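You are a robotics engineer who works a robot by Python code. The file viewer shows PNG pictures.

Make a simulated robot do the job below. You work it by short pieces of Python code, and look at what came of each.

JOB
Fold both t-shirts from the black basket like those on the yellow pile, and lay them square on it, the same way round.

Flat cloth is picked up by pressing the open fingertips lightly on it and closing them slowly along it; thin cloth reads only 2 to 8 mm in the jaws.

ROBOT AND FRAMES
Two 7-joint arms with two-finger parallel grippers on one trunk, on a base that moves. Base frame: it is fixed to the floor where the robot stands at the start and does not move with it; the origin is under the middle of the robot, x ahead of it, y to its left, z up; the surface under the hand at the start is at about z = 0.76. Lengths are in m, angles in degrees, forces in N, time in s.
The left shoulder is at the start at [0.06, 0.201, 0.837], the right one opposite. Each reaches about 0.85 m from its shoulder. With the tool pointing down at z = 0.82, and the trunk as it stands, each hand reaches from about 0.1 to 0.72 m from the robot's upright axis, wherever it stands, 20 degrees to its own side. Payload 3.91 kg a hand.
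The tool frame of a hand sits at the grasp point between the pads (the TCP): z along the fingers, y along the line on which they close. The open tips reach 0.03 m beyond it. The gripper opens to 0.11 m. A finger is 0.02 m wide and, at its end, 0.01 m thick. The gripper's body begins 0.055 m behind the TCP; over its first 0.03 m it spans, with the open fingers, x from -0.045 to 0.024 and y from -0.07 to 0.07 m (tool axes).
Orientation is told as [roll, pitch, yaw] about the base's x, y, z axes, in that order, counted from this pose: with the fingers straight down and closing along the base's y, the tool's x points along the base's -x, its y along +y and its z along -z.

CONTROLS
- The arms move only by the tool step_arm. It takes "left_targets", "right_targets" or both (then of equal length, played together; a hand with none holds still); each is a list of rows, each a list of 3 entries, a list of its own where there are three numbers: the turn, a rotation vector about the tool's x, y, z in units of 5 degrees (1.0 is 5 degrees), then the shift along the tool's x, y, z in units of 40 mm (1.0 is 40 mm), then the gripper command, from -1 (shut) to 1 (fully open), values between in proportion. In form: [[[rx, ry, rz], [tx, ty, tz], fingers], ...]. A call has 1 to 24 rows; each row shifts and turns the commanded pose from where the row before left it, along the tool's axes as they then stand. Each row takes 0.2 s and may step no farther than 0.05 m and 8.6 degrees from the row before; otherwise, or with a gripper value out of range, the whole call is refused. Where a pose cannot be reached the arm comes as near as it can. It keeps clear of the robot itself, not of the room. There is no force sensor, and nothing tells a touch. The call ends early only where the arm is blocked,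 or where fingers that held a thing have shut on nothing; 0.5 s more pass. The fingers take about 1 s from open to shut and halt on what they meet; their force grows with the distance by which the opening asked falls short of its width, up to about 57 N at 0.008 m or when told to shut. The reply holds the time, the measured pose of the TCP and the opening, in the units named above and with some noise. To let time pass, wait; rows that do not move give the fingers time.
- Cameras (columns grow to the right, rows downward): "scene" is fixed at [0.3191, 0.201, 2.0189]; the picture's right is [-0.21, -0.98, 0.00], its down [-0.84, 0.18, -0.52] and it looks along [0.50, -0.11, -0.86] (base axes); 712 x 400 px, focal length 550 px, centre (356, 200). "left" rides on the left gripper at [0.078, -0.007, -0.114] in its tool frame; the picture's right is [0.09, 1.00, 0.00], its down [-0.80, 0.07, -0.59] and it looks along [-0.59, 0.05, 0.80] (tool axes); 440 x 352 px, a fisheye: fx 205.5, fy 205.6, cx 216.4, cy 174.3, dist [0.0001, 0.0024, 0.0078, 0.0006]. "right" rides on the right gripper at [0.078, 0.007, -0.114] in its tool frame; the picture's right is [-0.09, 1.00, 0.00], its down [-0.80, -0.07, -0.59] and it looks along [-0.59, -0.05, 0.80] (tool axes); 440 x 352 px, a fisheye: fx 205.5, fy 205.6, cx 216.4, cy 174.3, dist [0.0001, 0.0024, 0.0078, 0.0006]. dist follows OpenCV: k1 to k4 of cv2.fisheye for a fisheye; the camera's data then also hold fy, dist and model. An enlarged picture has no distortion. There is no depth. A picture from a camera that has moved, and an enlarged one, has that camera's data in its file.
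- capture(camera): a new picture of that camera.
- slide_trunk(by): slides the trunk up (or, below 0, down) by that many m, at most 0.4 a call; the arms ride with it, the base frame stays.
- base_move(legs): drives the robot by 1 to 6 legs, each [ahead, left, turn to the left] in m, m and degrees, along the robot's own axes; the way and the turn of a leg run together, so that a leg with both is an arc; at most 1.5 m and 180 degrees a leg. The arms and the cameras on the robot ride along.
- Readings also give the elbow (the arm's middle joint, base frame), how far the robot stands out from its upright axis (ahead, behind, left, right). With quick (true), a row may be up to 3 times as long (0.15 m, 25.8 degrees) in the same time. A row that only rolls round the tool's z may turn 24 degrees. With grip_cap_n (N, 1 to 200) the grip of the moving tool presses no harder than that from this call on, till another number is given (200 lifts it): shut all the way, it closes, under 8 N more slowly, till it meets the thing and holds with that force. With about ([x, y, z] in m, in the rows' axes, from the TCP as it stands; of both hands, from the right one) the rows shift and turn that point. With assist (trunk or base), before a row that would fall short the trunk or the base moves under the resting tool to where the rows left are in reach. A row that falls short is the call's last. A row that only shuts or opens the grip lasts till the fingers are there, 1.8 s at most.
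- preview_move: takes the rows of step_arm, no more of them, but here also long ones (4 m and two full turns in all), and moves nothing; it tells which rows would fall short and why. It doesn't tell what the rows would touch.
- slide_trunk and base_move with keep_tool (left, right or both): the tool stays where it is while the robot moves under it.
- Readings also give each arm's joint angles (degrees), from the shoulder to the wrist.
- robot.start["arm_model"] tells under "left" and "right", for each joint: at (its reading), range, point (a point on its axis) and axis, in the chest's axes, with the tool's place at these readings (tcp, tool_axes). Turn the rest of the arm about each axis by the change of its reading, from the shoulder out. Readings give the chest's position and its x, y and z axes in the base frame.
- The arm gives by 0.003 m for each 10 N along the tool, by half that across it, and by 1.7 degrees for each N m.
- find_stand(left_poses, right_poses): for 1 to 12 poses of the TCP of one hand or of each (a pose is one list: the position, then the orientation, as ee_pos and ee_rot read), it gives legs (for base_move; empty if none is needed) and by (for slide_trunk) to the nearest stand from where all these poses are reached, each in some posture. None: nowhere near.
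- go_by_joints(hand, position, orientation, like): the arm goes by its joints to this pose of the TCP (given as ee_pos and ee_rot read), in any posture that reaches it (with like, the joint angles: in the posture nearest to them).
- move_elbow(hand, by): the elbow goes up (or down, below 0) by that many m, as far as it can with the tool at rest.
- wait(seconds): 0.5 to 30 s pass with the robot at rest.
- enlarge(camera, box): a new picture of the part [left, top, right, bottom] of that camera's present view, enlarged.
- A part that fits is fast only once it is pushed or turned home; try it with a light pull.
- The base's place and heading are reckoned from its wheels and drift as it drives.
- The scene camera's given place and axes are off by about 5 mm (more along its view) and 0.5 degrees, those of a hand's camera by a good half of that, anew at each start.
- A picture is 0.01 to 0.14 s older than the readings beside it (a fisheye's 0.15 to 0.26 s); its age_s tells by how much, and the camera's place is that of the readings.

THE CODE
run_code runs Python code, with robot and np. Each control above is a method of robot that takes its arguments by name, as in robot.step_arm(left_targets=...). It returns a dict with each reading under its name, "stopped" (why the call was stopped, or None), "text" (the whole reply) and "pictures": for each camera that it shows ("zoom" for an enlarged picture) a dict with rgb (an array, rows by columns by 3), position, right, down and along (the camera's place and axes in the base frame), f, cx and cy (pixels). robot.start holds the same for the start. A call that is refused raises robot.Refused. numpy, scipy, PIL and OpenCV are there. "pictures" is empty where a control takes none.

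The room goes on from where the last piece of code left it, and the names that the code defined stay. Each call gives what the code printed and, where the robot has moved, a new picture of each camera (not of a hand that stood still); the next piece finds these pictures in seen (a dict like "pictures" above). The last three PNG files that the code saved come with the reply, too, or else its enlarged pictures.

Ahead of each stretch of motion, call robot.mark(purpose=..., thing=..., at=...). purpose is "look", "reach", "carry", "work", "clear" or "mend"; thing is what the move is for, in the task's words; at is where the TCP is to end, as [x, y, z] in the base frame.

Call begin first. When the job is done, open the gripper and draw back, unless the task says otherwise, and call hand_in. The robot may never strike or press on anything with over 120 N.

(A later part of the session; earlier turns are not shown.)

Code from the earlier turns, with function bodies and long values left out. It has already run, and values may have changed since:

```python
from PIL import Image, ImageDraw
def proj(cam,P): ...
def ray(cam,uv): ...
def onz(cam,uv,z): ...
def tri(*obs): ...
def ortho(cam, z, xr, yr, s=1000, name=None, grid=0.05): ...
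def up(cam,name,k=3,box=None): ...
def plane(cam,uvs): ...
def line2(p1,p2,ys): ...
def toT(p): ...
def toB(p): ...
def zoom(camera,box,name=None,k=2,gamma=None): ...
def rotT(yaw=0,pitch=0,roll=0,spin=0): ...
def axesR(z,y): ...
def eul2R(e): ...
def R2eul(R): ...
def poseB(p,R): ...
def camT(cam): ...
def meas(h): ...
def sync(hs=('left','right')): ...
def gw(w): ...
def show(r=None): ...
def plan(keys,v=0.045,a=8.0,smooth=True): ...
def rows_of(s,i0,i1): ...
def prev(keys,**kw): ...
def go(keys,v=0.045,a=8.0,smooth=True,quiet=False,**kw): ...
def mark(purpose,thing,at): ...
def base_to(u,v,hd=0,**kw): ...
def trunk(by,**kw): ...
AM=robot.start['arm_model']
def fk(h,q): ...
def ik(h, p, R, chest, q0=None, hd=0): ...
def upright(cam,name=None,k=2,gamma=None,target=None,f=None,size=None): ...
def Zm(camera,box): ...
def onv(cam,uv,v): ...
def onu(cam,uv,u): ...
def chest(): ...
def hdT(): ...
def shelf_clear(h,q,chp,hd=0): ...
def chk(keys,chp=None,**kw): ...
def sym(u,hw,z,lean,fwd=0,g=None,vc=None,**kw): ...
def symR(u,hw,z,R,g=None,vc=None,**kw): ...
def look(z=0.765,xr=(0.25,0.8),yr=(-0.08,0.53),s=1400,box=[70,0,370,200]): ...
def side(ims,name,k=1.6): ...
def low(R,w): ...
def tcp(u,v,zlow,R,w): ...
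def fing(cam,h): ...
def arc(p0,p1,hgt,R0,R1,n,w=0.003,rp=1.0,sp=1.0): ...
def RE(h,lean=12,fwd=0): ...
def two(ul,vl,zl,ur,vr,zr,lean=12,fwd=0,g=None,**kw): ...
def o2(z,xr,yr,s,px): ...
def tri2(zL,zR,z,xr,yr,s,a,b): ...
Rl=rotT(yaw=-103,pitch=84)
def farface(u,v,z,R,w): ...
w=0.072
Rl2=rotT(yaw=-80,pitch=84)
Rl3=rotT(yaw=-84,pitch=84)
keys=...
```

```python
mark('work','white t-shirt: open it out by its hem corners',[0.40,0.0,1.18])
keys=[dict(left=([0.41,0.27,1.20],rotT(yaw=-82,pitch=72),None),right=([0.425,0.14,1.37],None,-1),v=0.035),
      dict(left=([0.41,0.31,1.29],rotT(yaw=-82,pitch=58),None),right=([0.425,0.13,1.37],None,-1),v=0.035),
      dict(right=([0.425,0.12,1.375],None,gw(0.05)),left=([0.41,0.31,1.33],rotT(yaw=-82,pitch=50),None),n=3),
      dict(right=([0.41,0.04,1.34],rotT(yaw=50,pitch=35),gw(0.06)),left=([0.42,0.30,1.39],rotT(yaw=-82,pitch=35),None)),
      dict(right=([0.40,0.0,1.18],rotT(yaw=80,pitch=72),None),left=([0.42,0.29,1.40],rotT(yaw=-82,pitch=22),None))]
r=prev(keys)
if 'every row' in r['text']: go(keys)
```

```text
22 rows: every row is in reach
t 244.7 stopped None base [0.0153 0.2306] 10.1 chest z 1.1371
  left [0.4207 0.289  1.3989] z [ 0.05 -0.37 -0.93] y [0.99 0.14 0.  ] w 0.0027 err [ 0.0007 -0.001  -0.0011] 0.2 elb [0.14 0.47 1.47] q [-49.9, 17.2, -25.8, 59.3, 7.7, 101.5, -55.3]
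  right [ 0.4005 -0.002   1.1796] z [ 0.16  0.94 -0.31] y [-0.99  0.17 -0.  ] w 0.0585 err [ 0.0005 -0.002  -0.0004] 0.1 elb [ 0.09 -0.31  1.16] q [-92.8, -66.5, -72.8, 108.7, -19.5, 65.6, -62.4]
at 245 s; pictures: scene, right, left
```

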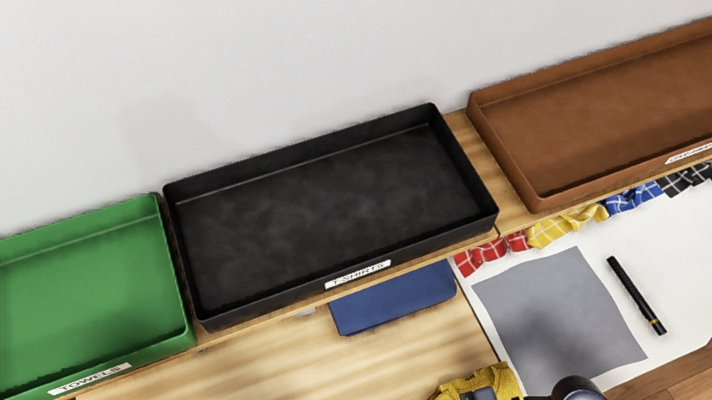

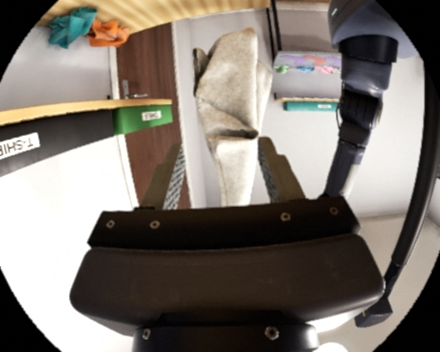

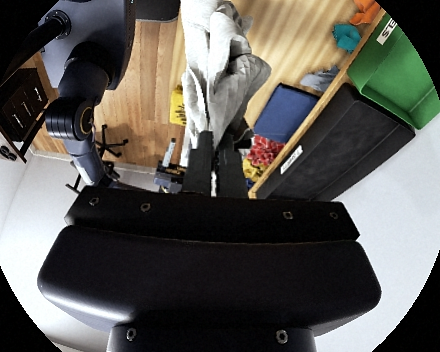

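```python
b1=upright(Zm('right',[130,30,300,200]),'a.png',k=2,gamma=1.6)
b2=upright(Zm('left',[130,0,310,180]),'b.png',k=2,gamma=1.5)
```

```text
at 245 s; pictures: a.png, b.png
```

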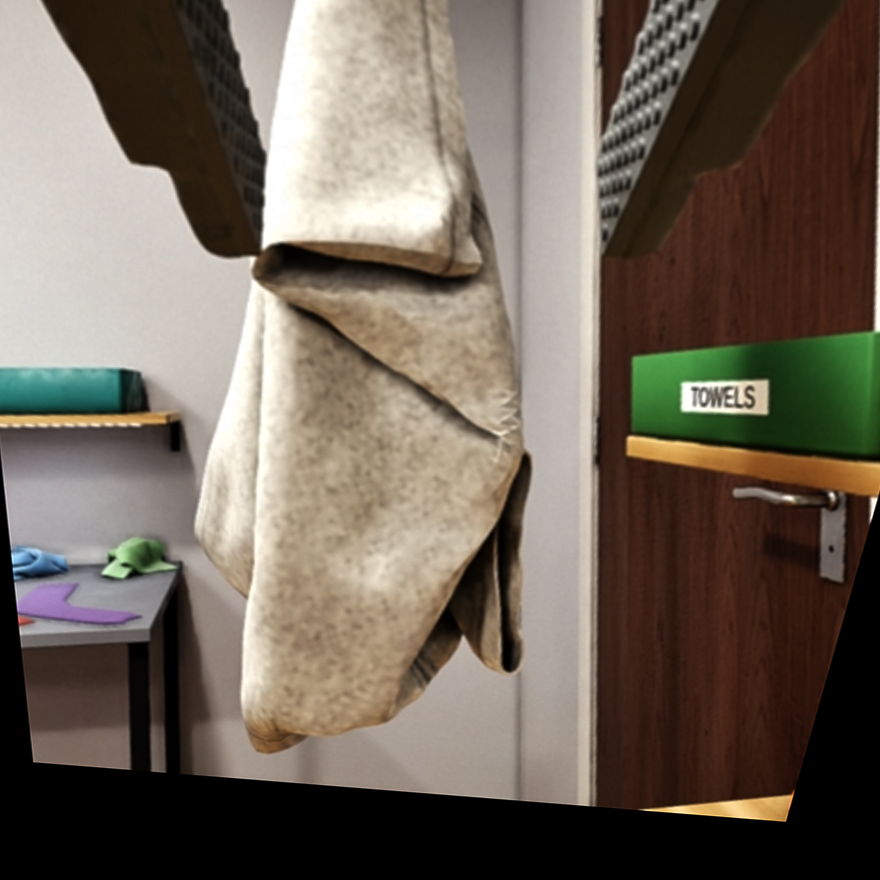

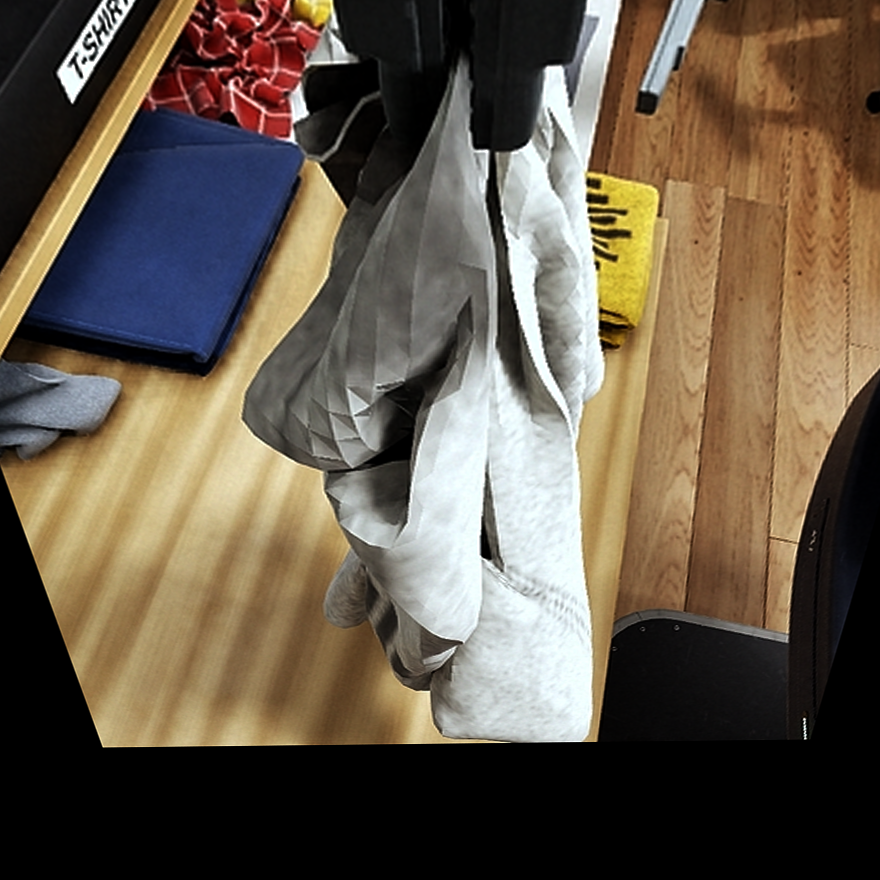

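```python
c1=upright(Zm('left',[195,30,290,125]),'a.png',k=2,gamma=1.0)
c2=upright(Zm('left',[205,100,285,175]),'b.png',k=1.8,gamma=0.6)
c3=upright(Zm('right',[185,90,285,205]),'c.png',k=2,gamma=1.3)
```

```text
at 245 s; pictures: a.png, b.png, c.png
```

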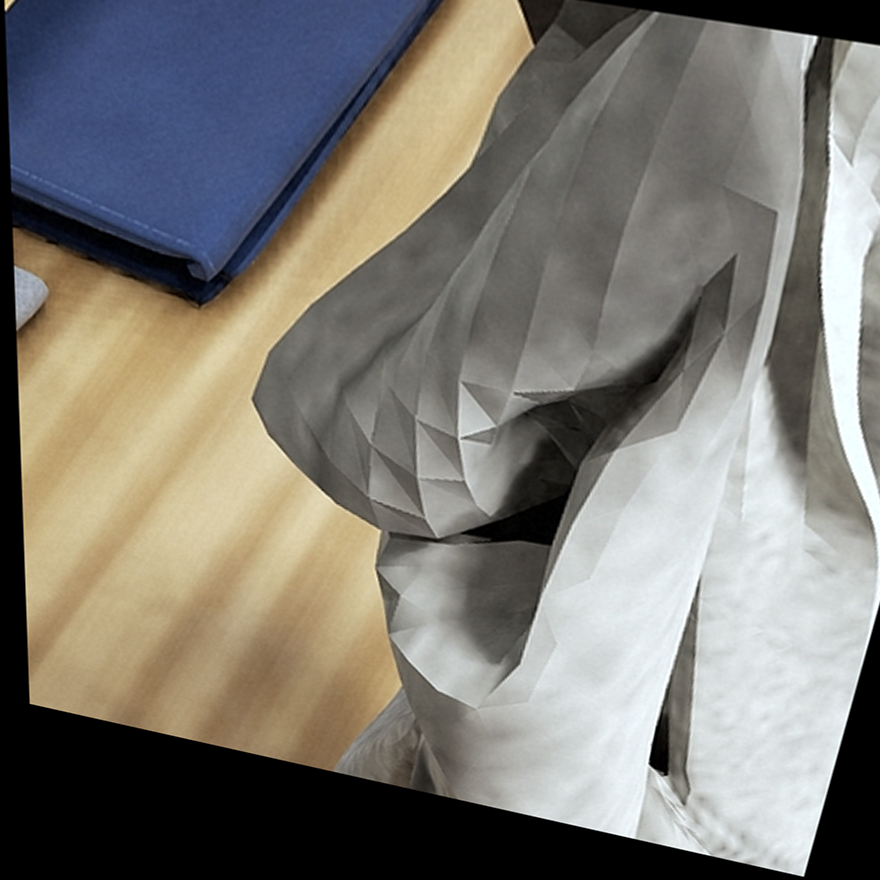

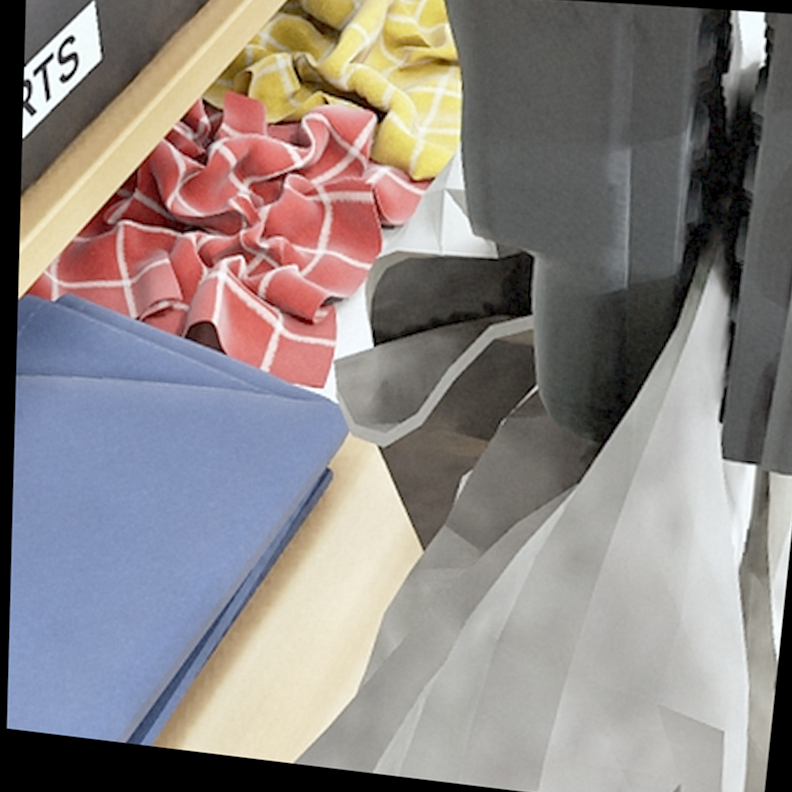

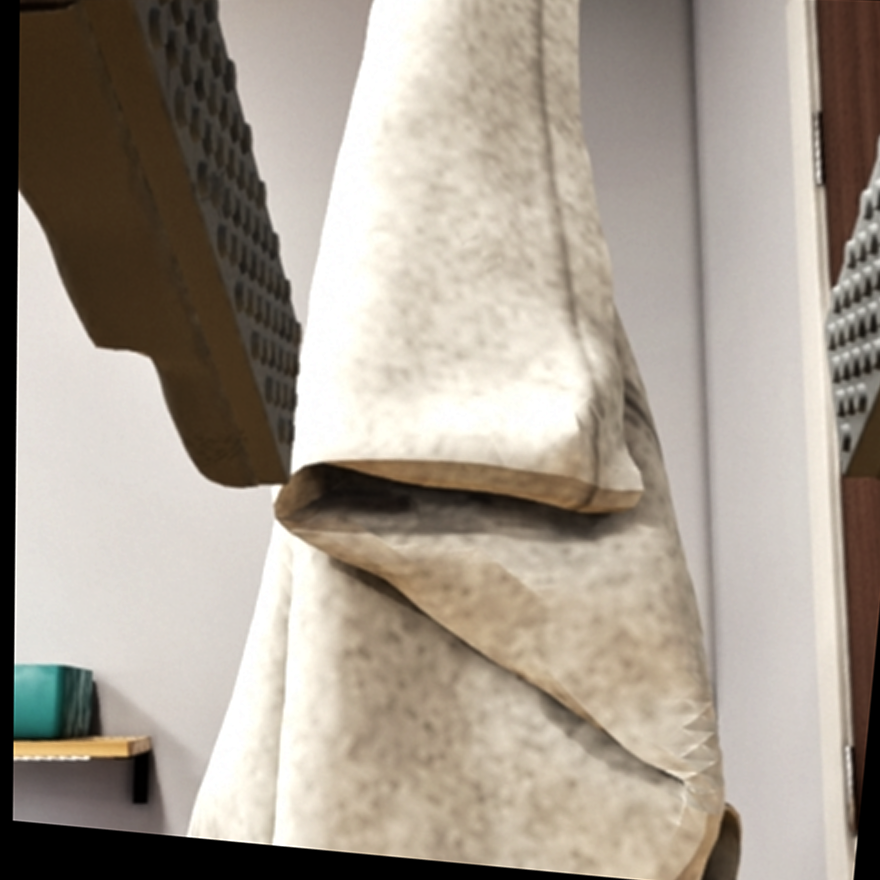

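```python
mark('reach','second hem corner of the white t-shirt',[0.42,0.22,1.2])
keys=[dict(left=([0.42,0.29,1.37],rotT(pitch=12,spin=-168),None),right=([0.40,0.02,1.21],rotT(yaw=82,pitch=76),None),a=7)]
r=prev(keys)
if 'every row' in r['text']: go(keys)
```

```text
13 rows: every row is in reach
t 248.6 stopped None base [0.0153 0.2306] 10.1 chest z 1.1369
  left [0.4211 0.2901 1.3689] z [ 0.21  0.   -0.98] y [ 0.2  -0.98  0.04] w 0.0027 err [ 0.0011  0.0001 -0.0011] 0.2 elb [0.14 0.46 1.47] q [-52.6, 17.6, -14.5, 66.0, -19.1, 99.4, -134.1]
  right [0.4    0.0202 1.2096] z [ 0.13  0.96 -0.25] y [-0.99  0.14 -0.  ] w 0.0585 err [-0.      0.0002 -0.0004] 0.3 elb [ 0.11 -0.31  1.16] q [-96.2, -66.1, -70.8, 108.7, -16.1, 63.6, -60.5]
at 249 s; pictures: scene, right, left
```

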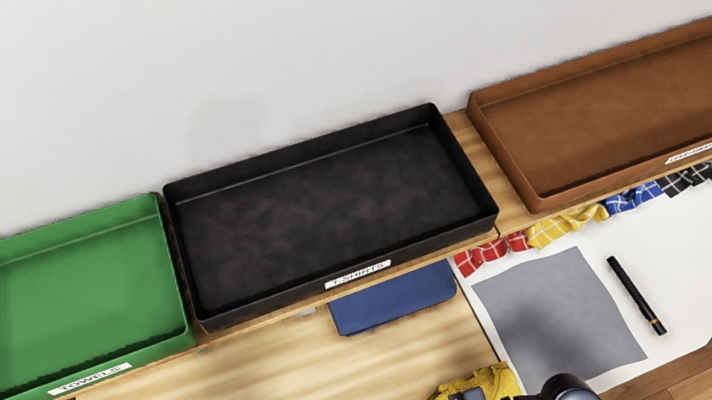

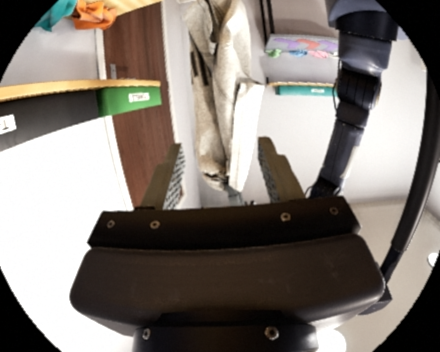

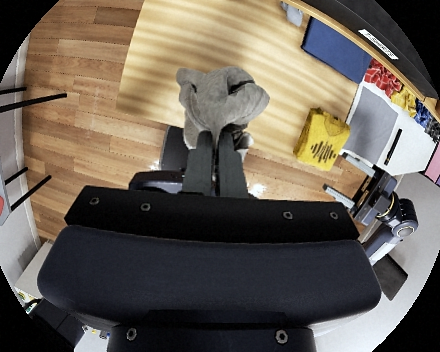

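```python
b1=upright(Zm('right',[160,60,290,200]),'a.png',k=2.2,gamma=1.2)
b2=upright(Zm('left',[150,20,290,160]),'b.png',k=2,gamma=1.3)
```

```text
at 250 s; pictures: a.png, b.png
```

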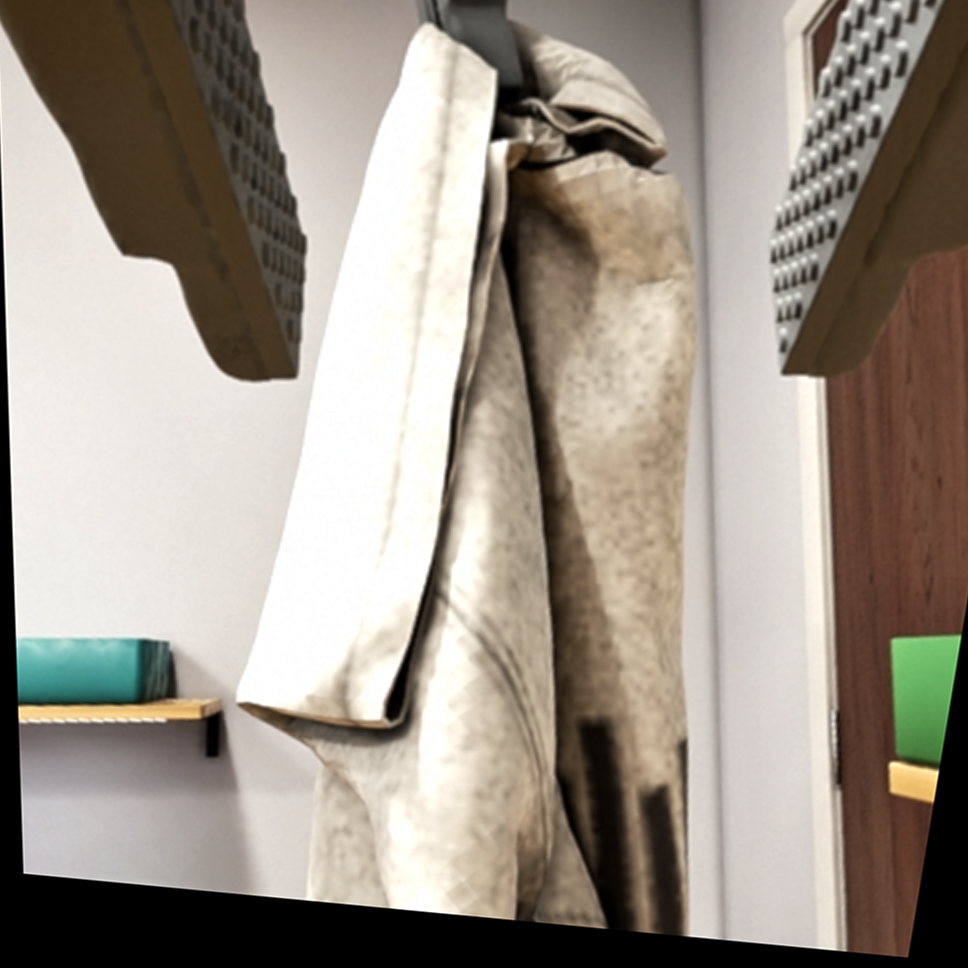

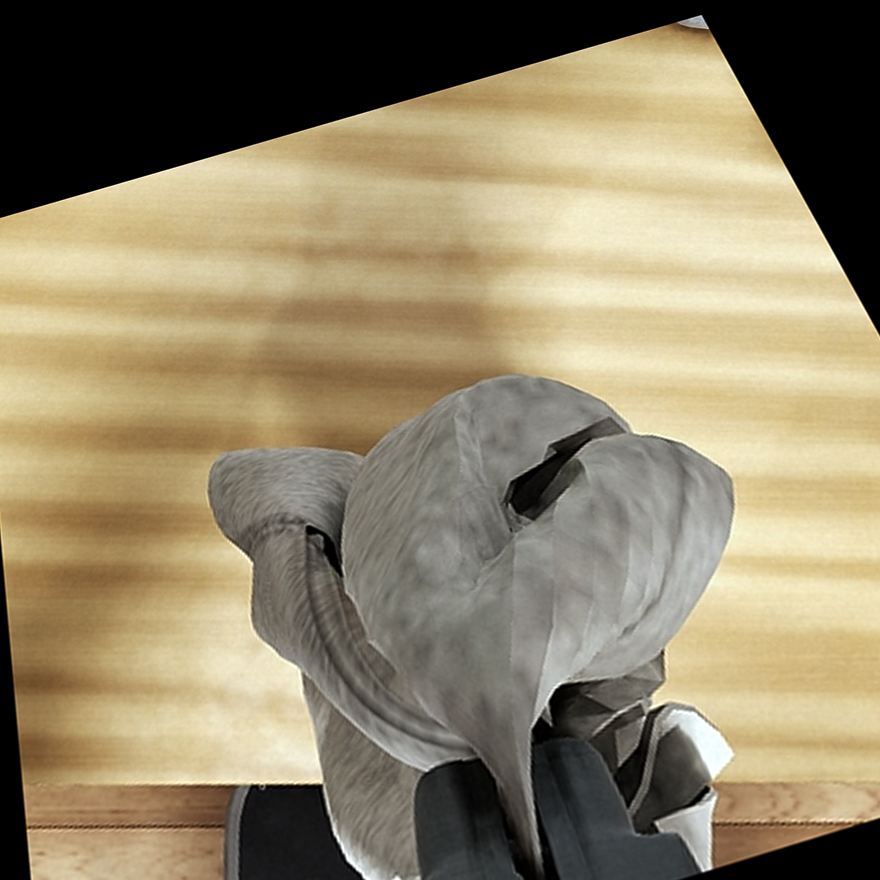

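```python
c1=upright(Zm('right',[195,162,245,202]),'a.png',k=2.2,gamma=0.7)
c2=upright(Zm('left',[215,75,280,160]),'b.png',k=2,gamma=0.8)
```

```text
at 250 s; pictures: a.png, b.png
```

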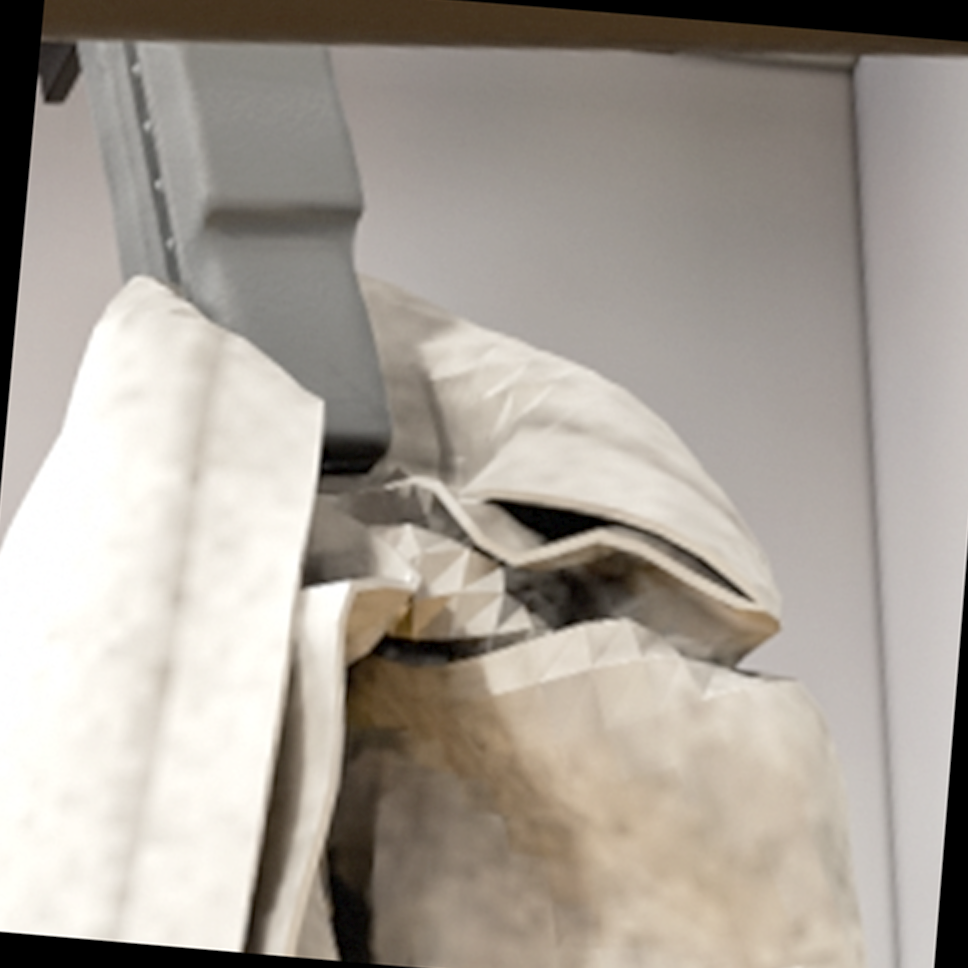

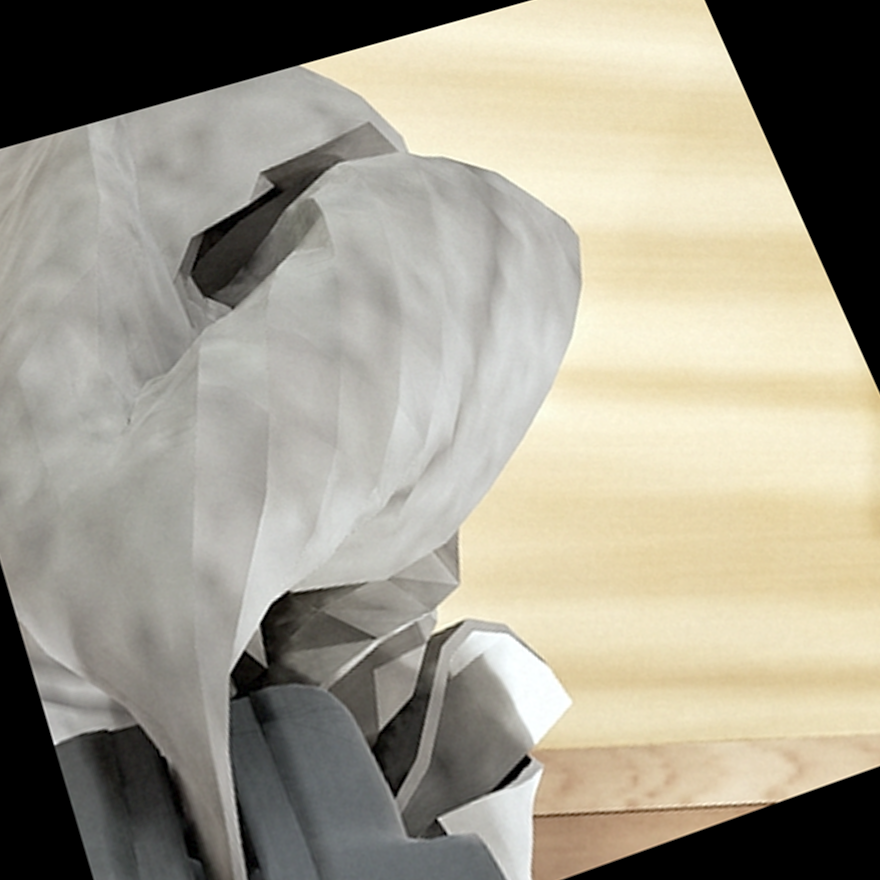

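```python
import inspect
show()
```

```text
t 248.6 stopped None base [0.0153 0.2306] 10.1 chest z 1.1369
  left [0.4211 0.2901 1.3689] z [ 0.21  0.   -0.98] y [ 0.2  -0.98  0.04] w 0.0027 err [ 0.0011  0.0001 -0.0011] 0.2 elb [0.14 0.46 1.47] q [-52.6, 17.6, -14.5, 66.0, -19.1, 99.4, -134.1]
  right [0.4    0.0202 1.2096] z [ 0.13  0.96 -0.25] y [-0.99  0.14 -0.  ] w 0.0585 err [-0.      0.0002 -0.0004] 0.3 elb [ 0.11 -0.31  1.16] q [-96.2, -66.1, -70.8, 108.7, -16.1, 63.6, -60.5]
at 250 s; pictures: none, as the robot has not moved
```

```python
cs=robot.capture(camera='scene')['pictures']['scene']
cr=robot.capture(camera='right')['pictures']['right']
cl=robot.capture(camera='left')['pictures']['left']
Image.fromarray(cs['rgb']).resize((1424,800),Image.BICUBIC).save('s.png')
Image.fromarray(cr['rgb']).resize((1100,880),Image.BICUBIC).save('r.png')
Image.fromarray(cl['rgb']).resize((1100,880),Image.BICUBIC).save('l.png')
```

```text
at 250 s; pictures: s.png, r.png, l.png
```

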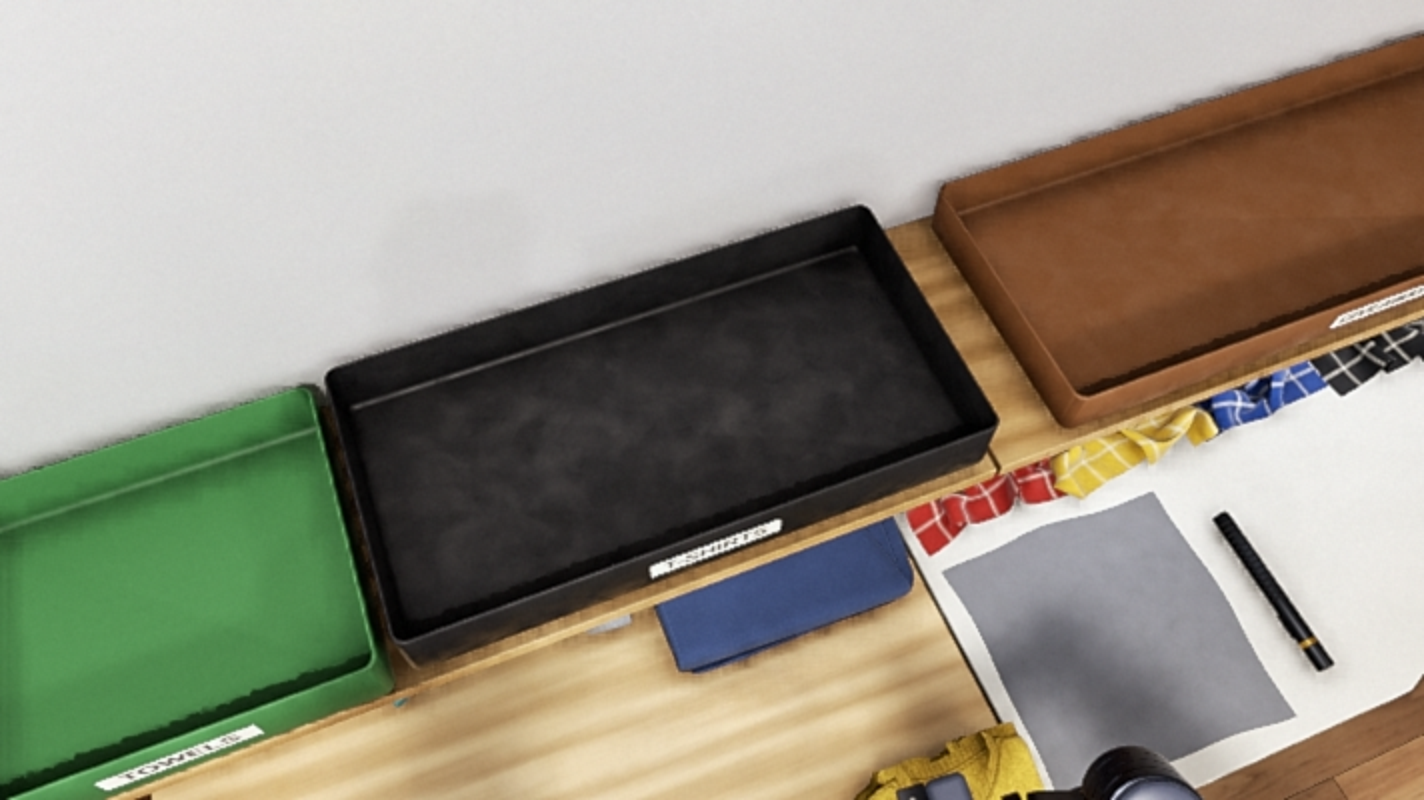

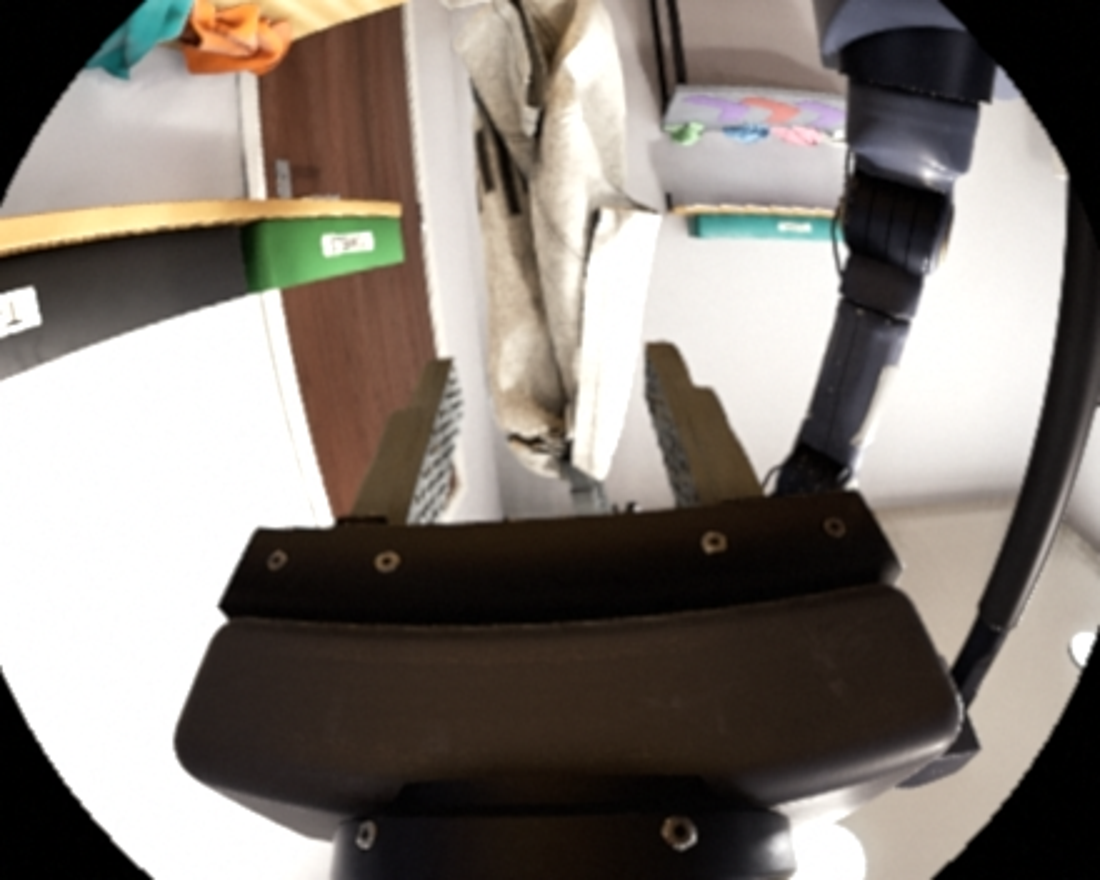

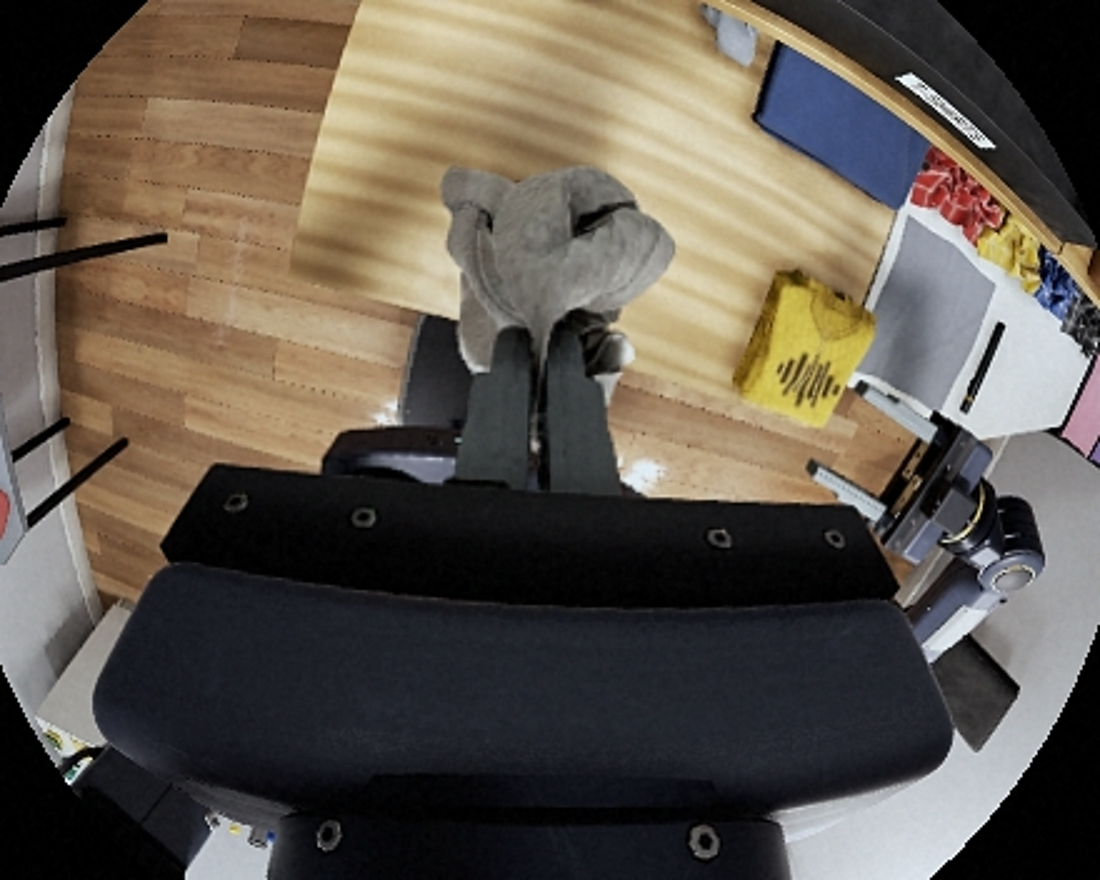

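```python
z1=Zm('right',[170,60,290,200]); u1=upright(z1,'a.png',k=2.2,gamma=1.3)
z2=Zm('right',[190,145,260,200]); u2=upright(z2,'b.png',k=2.4,gamma=1.3)
z3=Zm('right',[160,0,290,110]); u3=upright(z3,'c.png',k=2.2,gamma=1.3)
print(u1['rgb'].shape,u2['rgb'].shape,u3['rgb'].shape, z1['position'])
```

```text
(968, 968, 3) (1056, 1056, 3) (968, 968, 3) [ 0.3753 -0.1069  1.1603]
at 250 s; pictures: a.png, b.png, c.png
```

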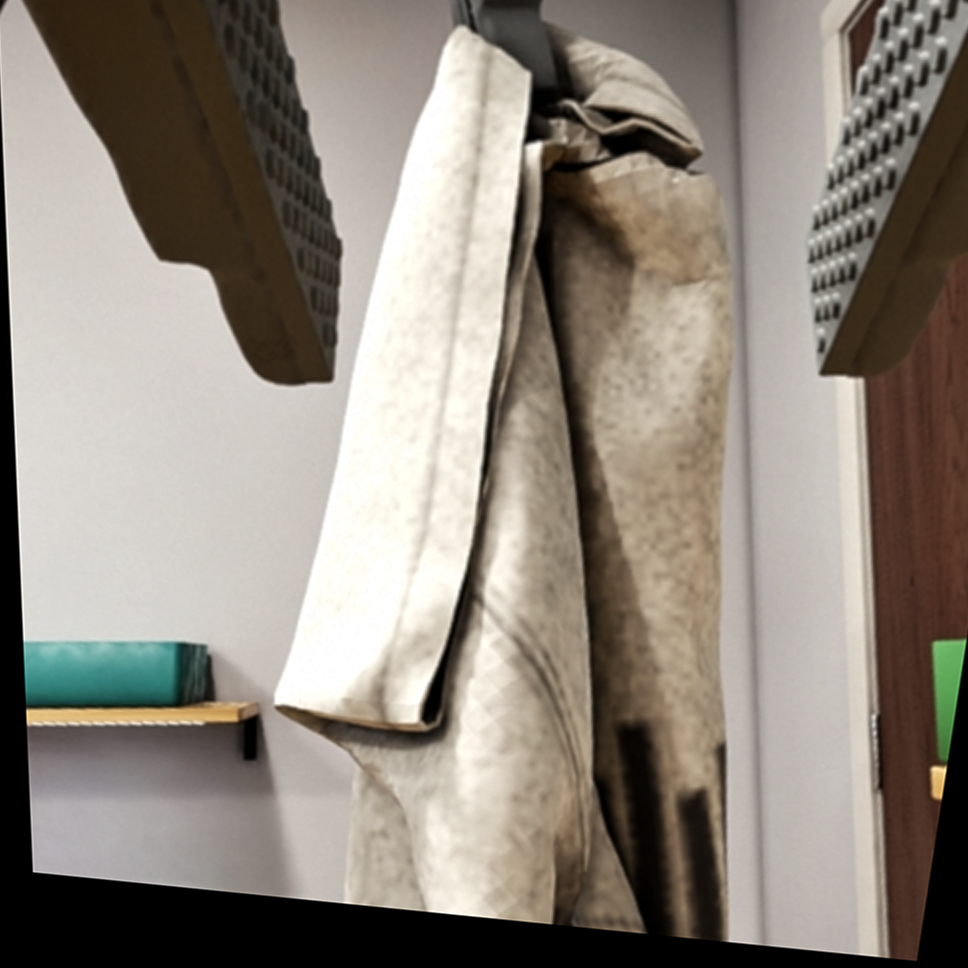

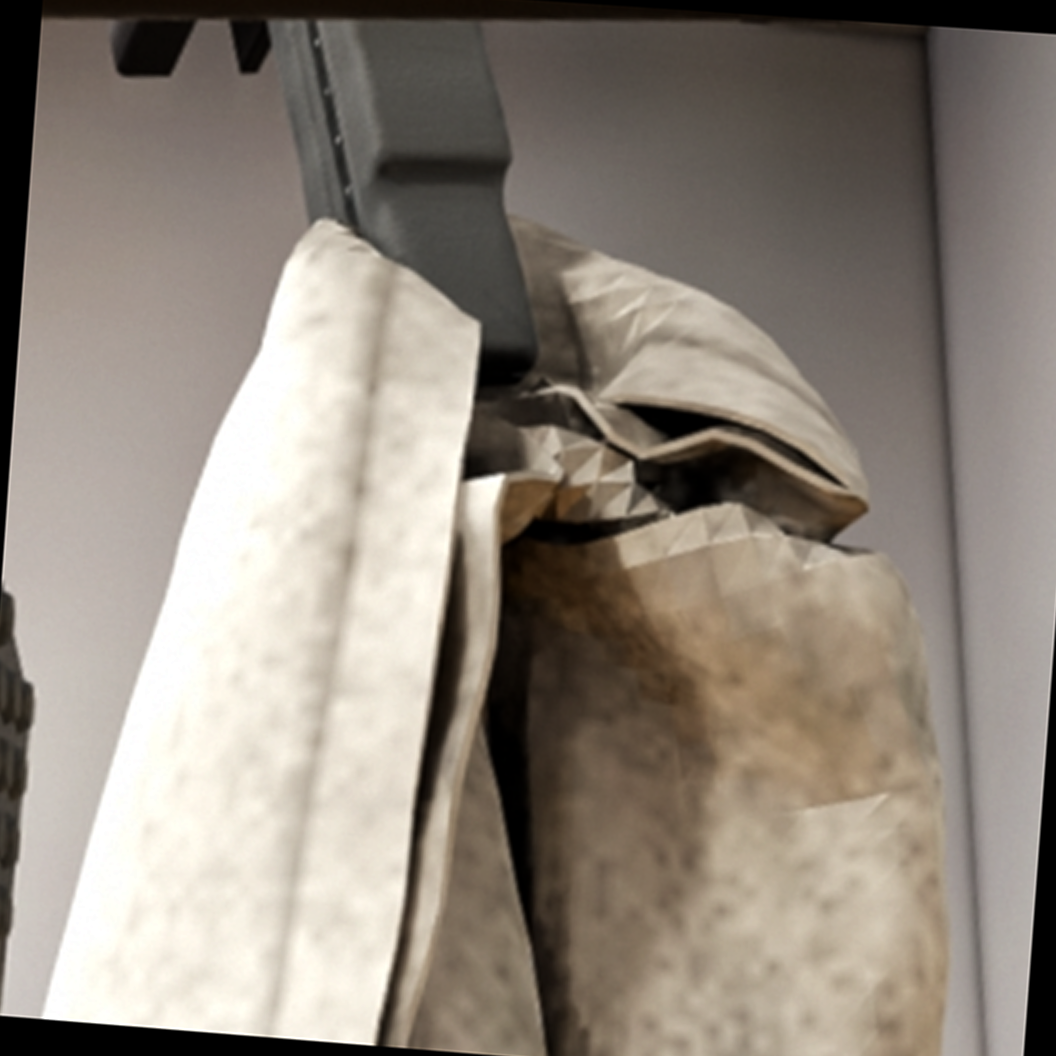

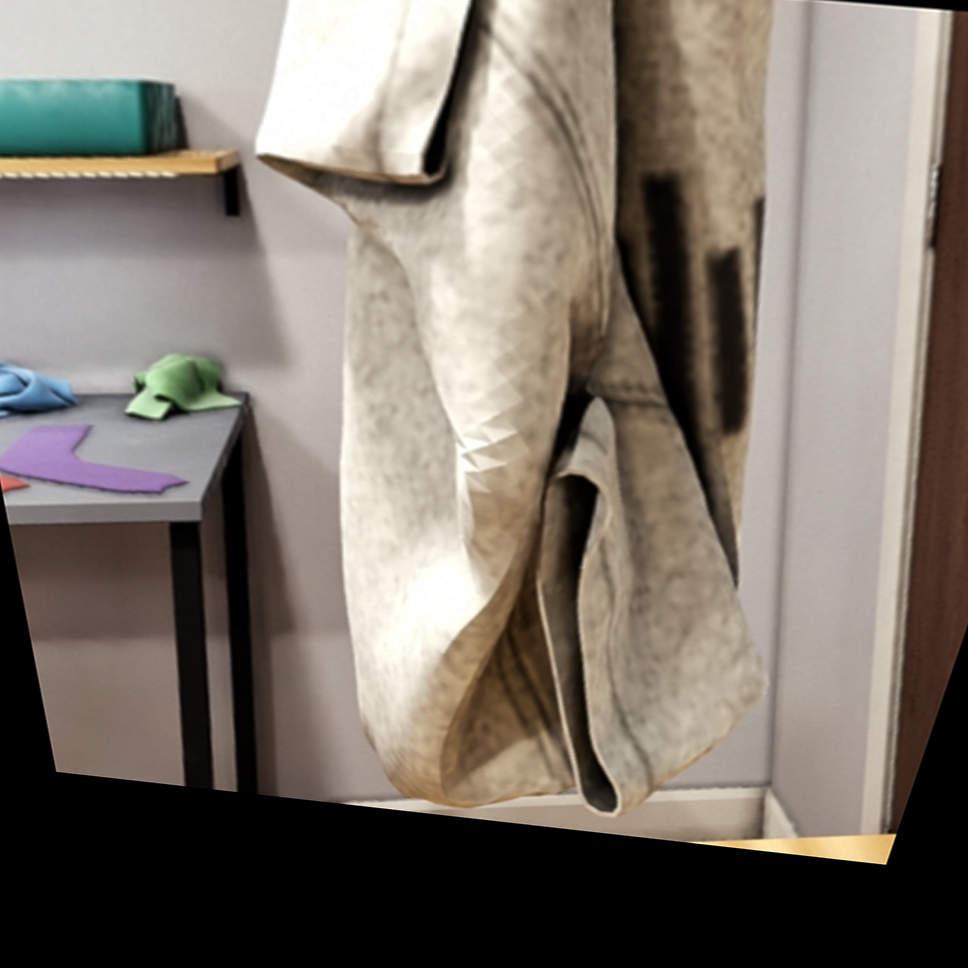

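```python
z4=zoom('left',[165,55,285,165],'a.png',k=2.4,gamma=0.7)
z5=zoom('left',[210,65,275,130],'b.png',k=2.4,gamma=0.6)
z6=Zm('right',[198,160,238,196]); u6=upright(z6,'c.png',k=2.4,gamma=0.7)
```

```text
at 250 s; pictures: a.png, b.png, c.png
```

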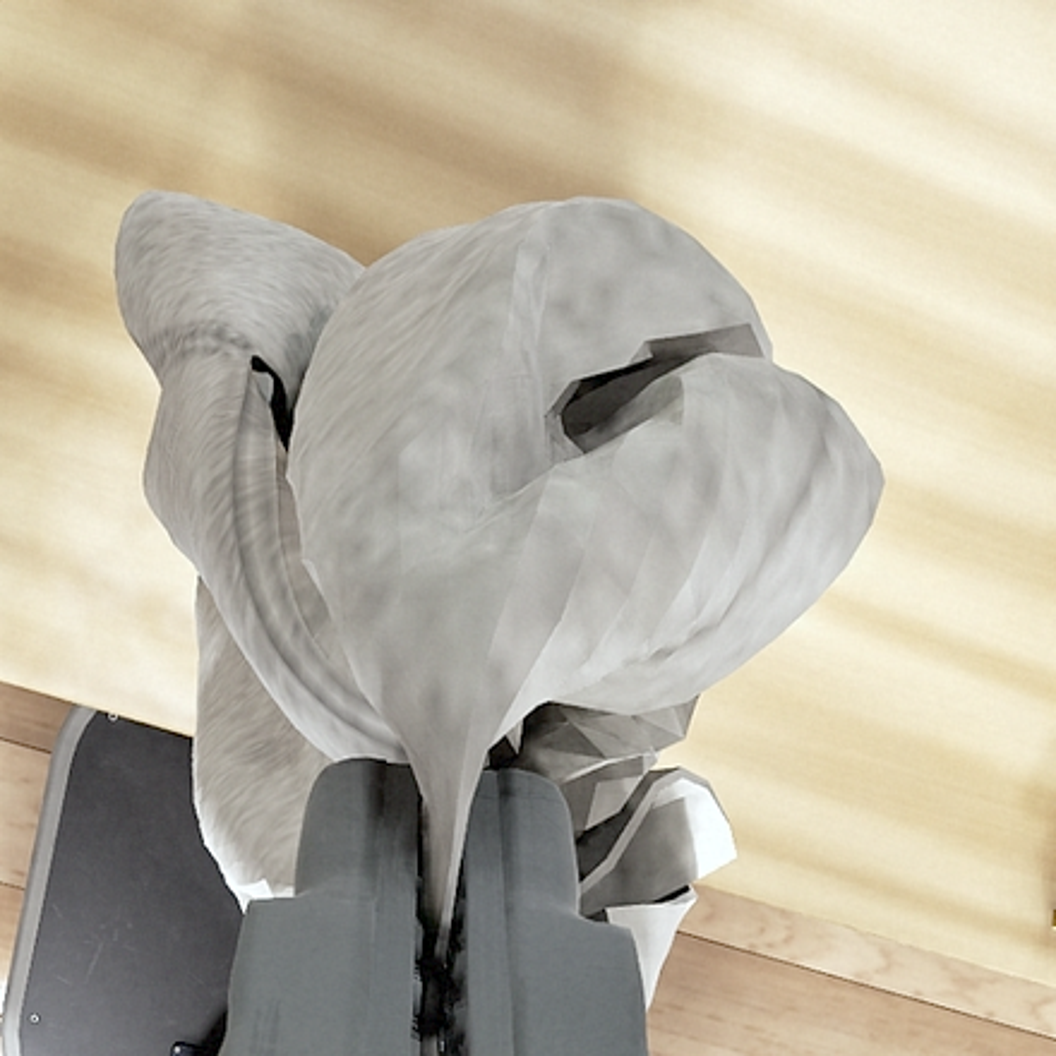

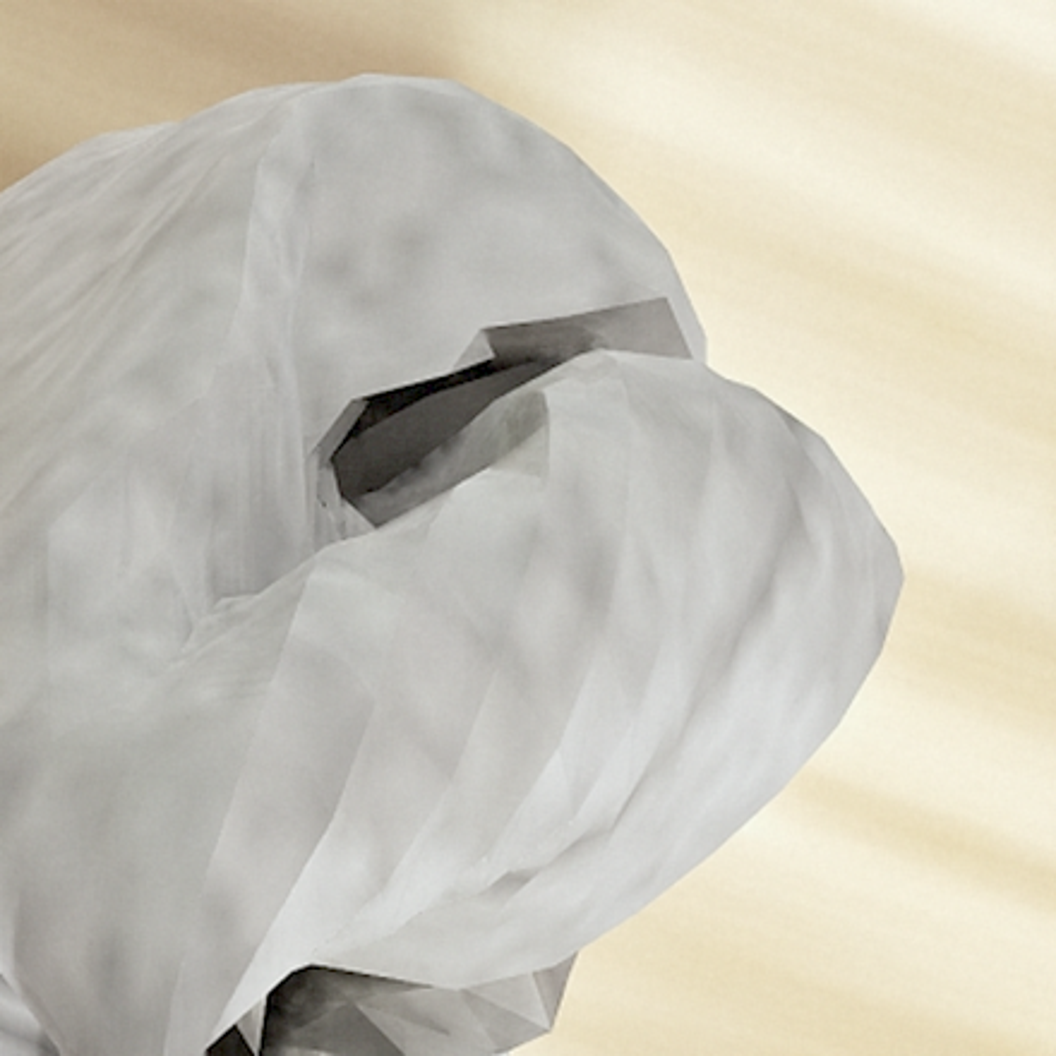

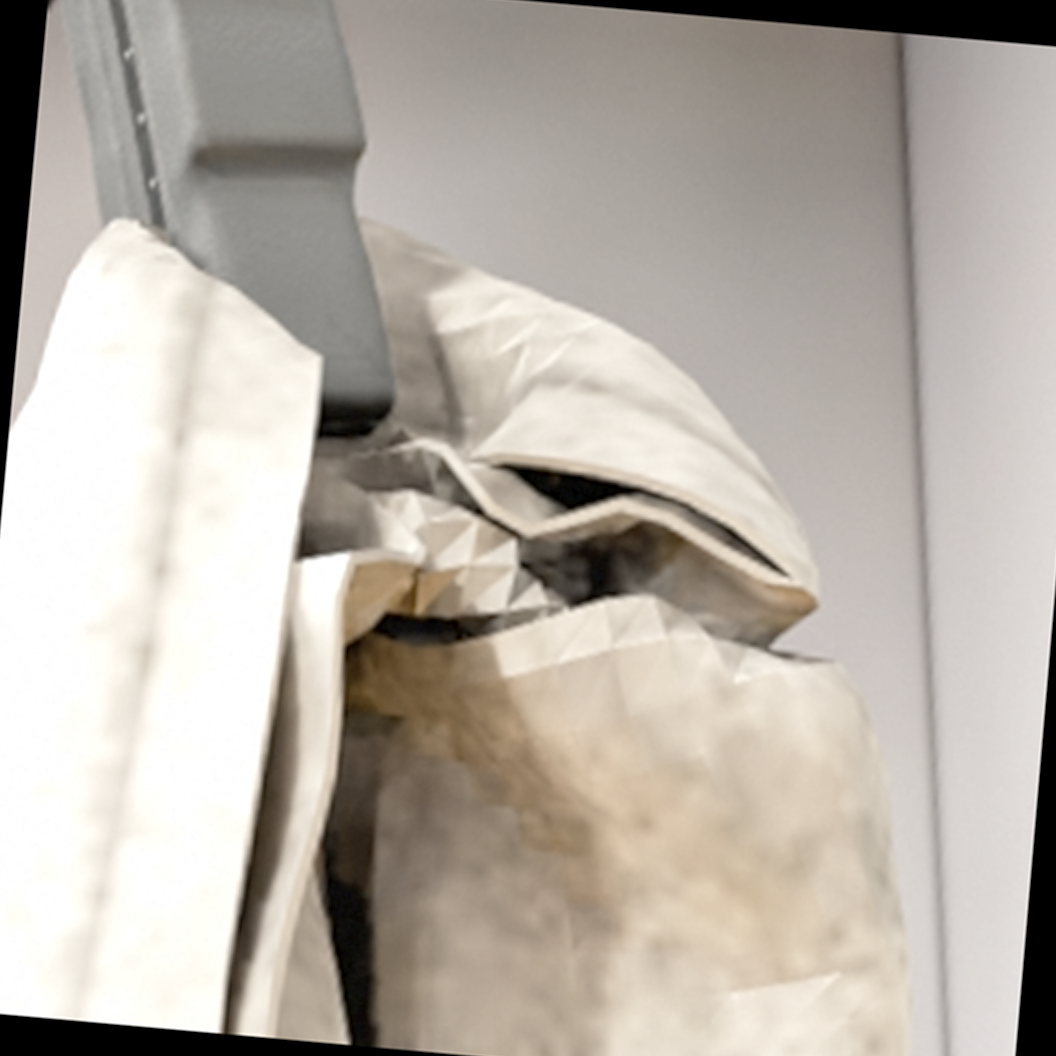

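```python
z4T=camT(z4)
def sc(uv,k): return (uv[0]/k,uv[1]/k)
print('far strand top',tri((z4T,sc((680,770),2.4)),(u6,(350,553))))
print('near strand top',tri((z4T,sc((692,888),2.4)),(u6,(320,358))))
print('beak',tri((z4T,sc((883,480),2.4)),(u6,(815,598))))
for v in (0.24,0.26,0.28):
    print(v,onv(u1,(428,724),v),onv(u1,(478,595),v),onv(u1,(277,705),v))
print(u1['f'])
```

```text
far strand top (array([0.4337, 0.264 , 1.318 ]), [0.00693351311133716, 0.006933513111337011])
near strand top (array([0.4279, 0.2637, 1.3395]), [0.004819804417007514, 0.004819804417007431])
beak (array([0.475 , 0.2524, 1.3132]), [0.001954024902628048, 0.001954024902628021])
0.24 [0.392  0.24   1.1451] [0.4053 0.24   1.1792] [0.3523 0.24   1.1501]
0.26 [0.393  0.26   1.1442] [0.4071 0.26   1.1803] [0.351  0.26   1.1495]
0.28 [0.394  0.28   1.1433] [0.4088 0.28   1.1814] [0.3497 0.28   1.149 ]
1287.810974161617
at 250 s; pictures: none, as the robot has not moved
```

```python
k=[dict(right=([0.43,0.125,1.175],rotT(yaw=102,pitch=78),gw(0.056)))]
k2=k+[dict(right=([0.39,0.245,1.16],rotT(yaw=108,pitch=80),gw(0.05)))]
r=prev(k2); chk(k2)
print(AM['right']['range'],AM['left']['range'])
```

```text
6 rows: right hand would fall short: row 5, 6 (row 5: joint 1 at its end (1 is at the shoulder); short by 0.006 m and 0.0 degrees; another posture of the arm reaches the last pose; with assist the robot looks for a place from which the rows are in reach)
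right rows 6 shelf clear 0.227 ik err 27.5 7.5 q end [-127.  -79.  -90.  116.  -24.   44.  -64.] elb/wrist [[0.27, -0.25, 1.11], [0.42, 0.02, 1.18]]
[[-129.0, 129.0], [-84.0, 118.0], [-147.0, 147.0], [2.0, 152.0], [-164.0, 164.0], [-115.0, 115.0], [-172.0, 172.0]] [[-129.0, 129.0], [-84.0, 118.0], [-147.0, 147.0], [2.0, 152.0], [-164.0, 164.0], [-115.0, 115.0], [-172.0, 172.0]]
at 250 s; pictures: scene
```

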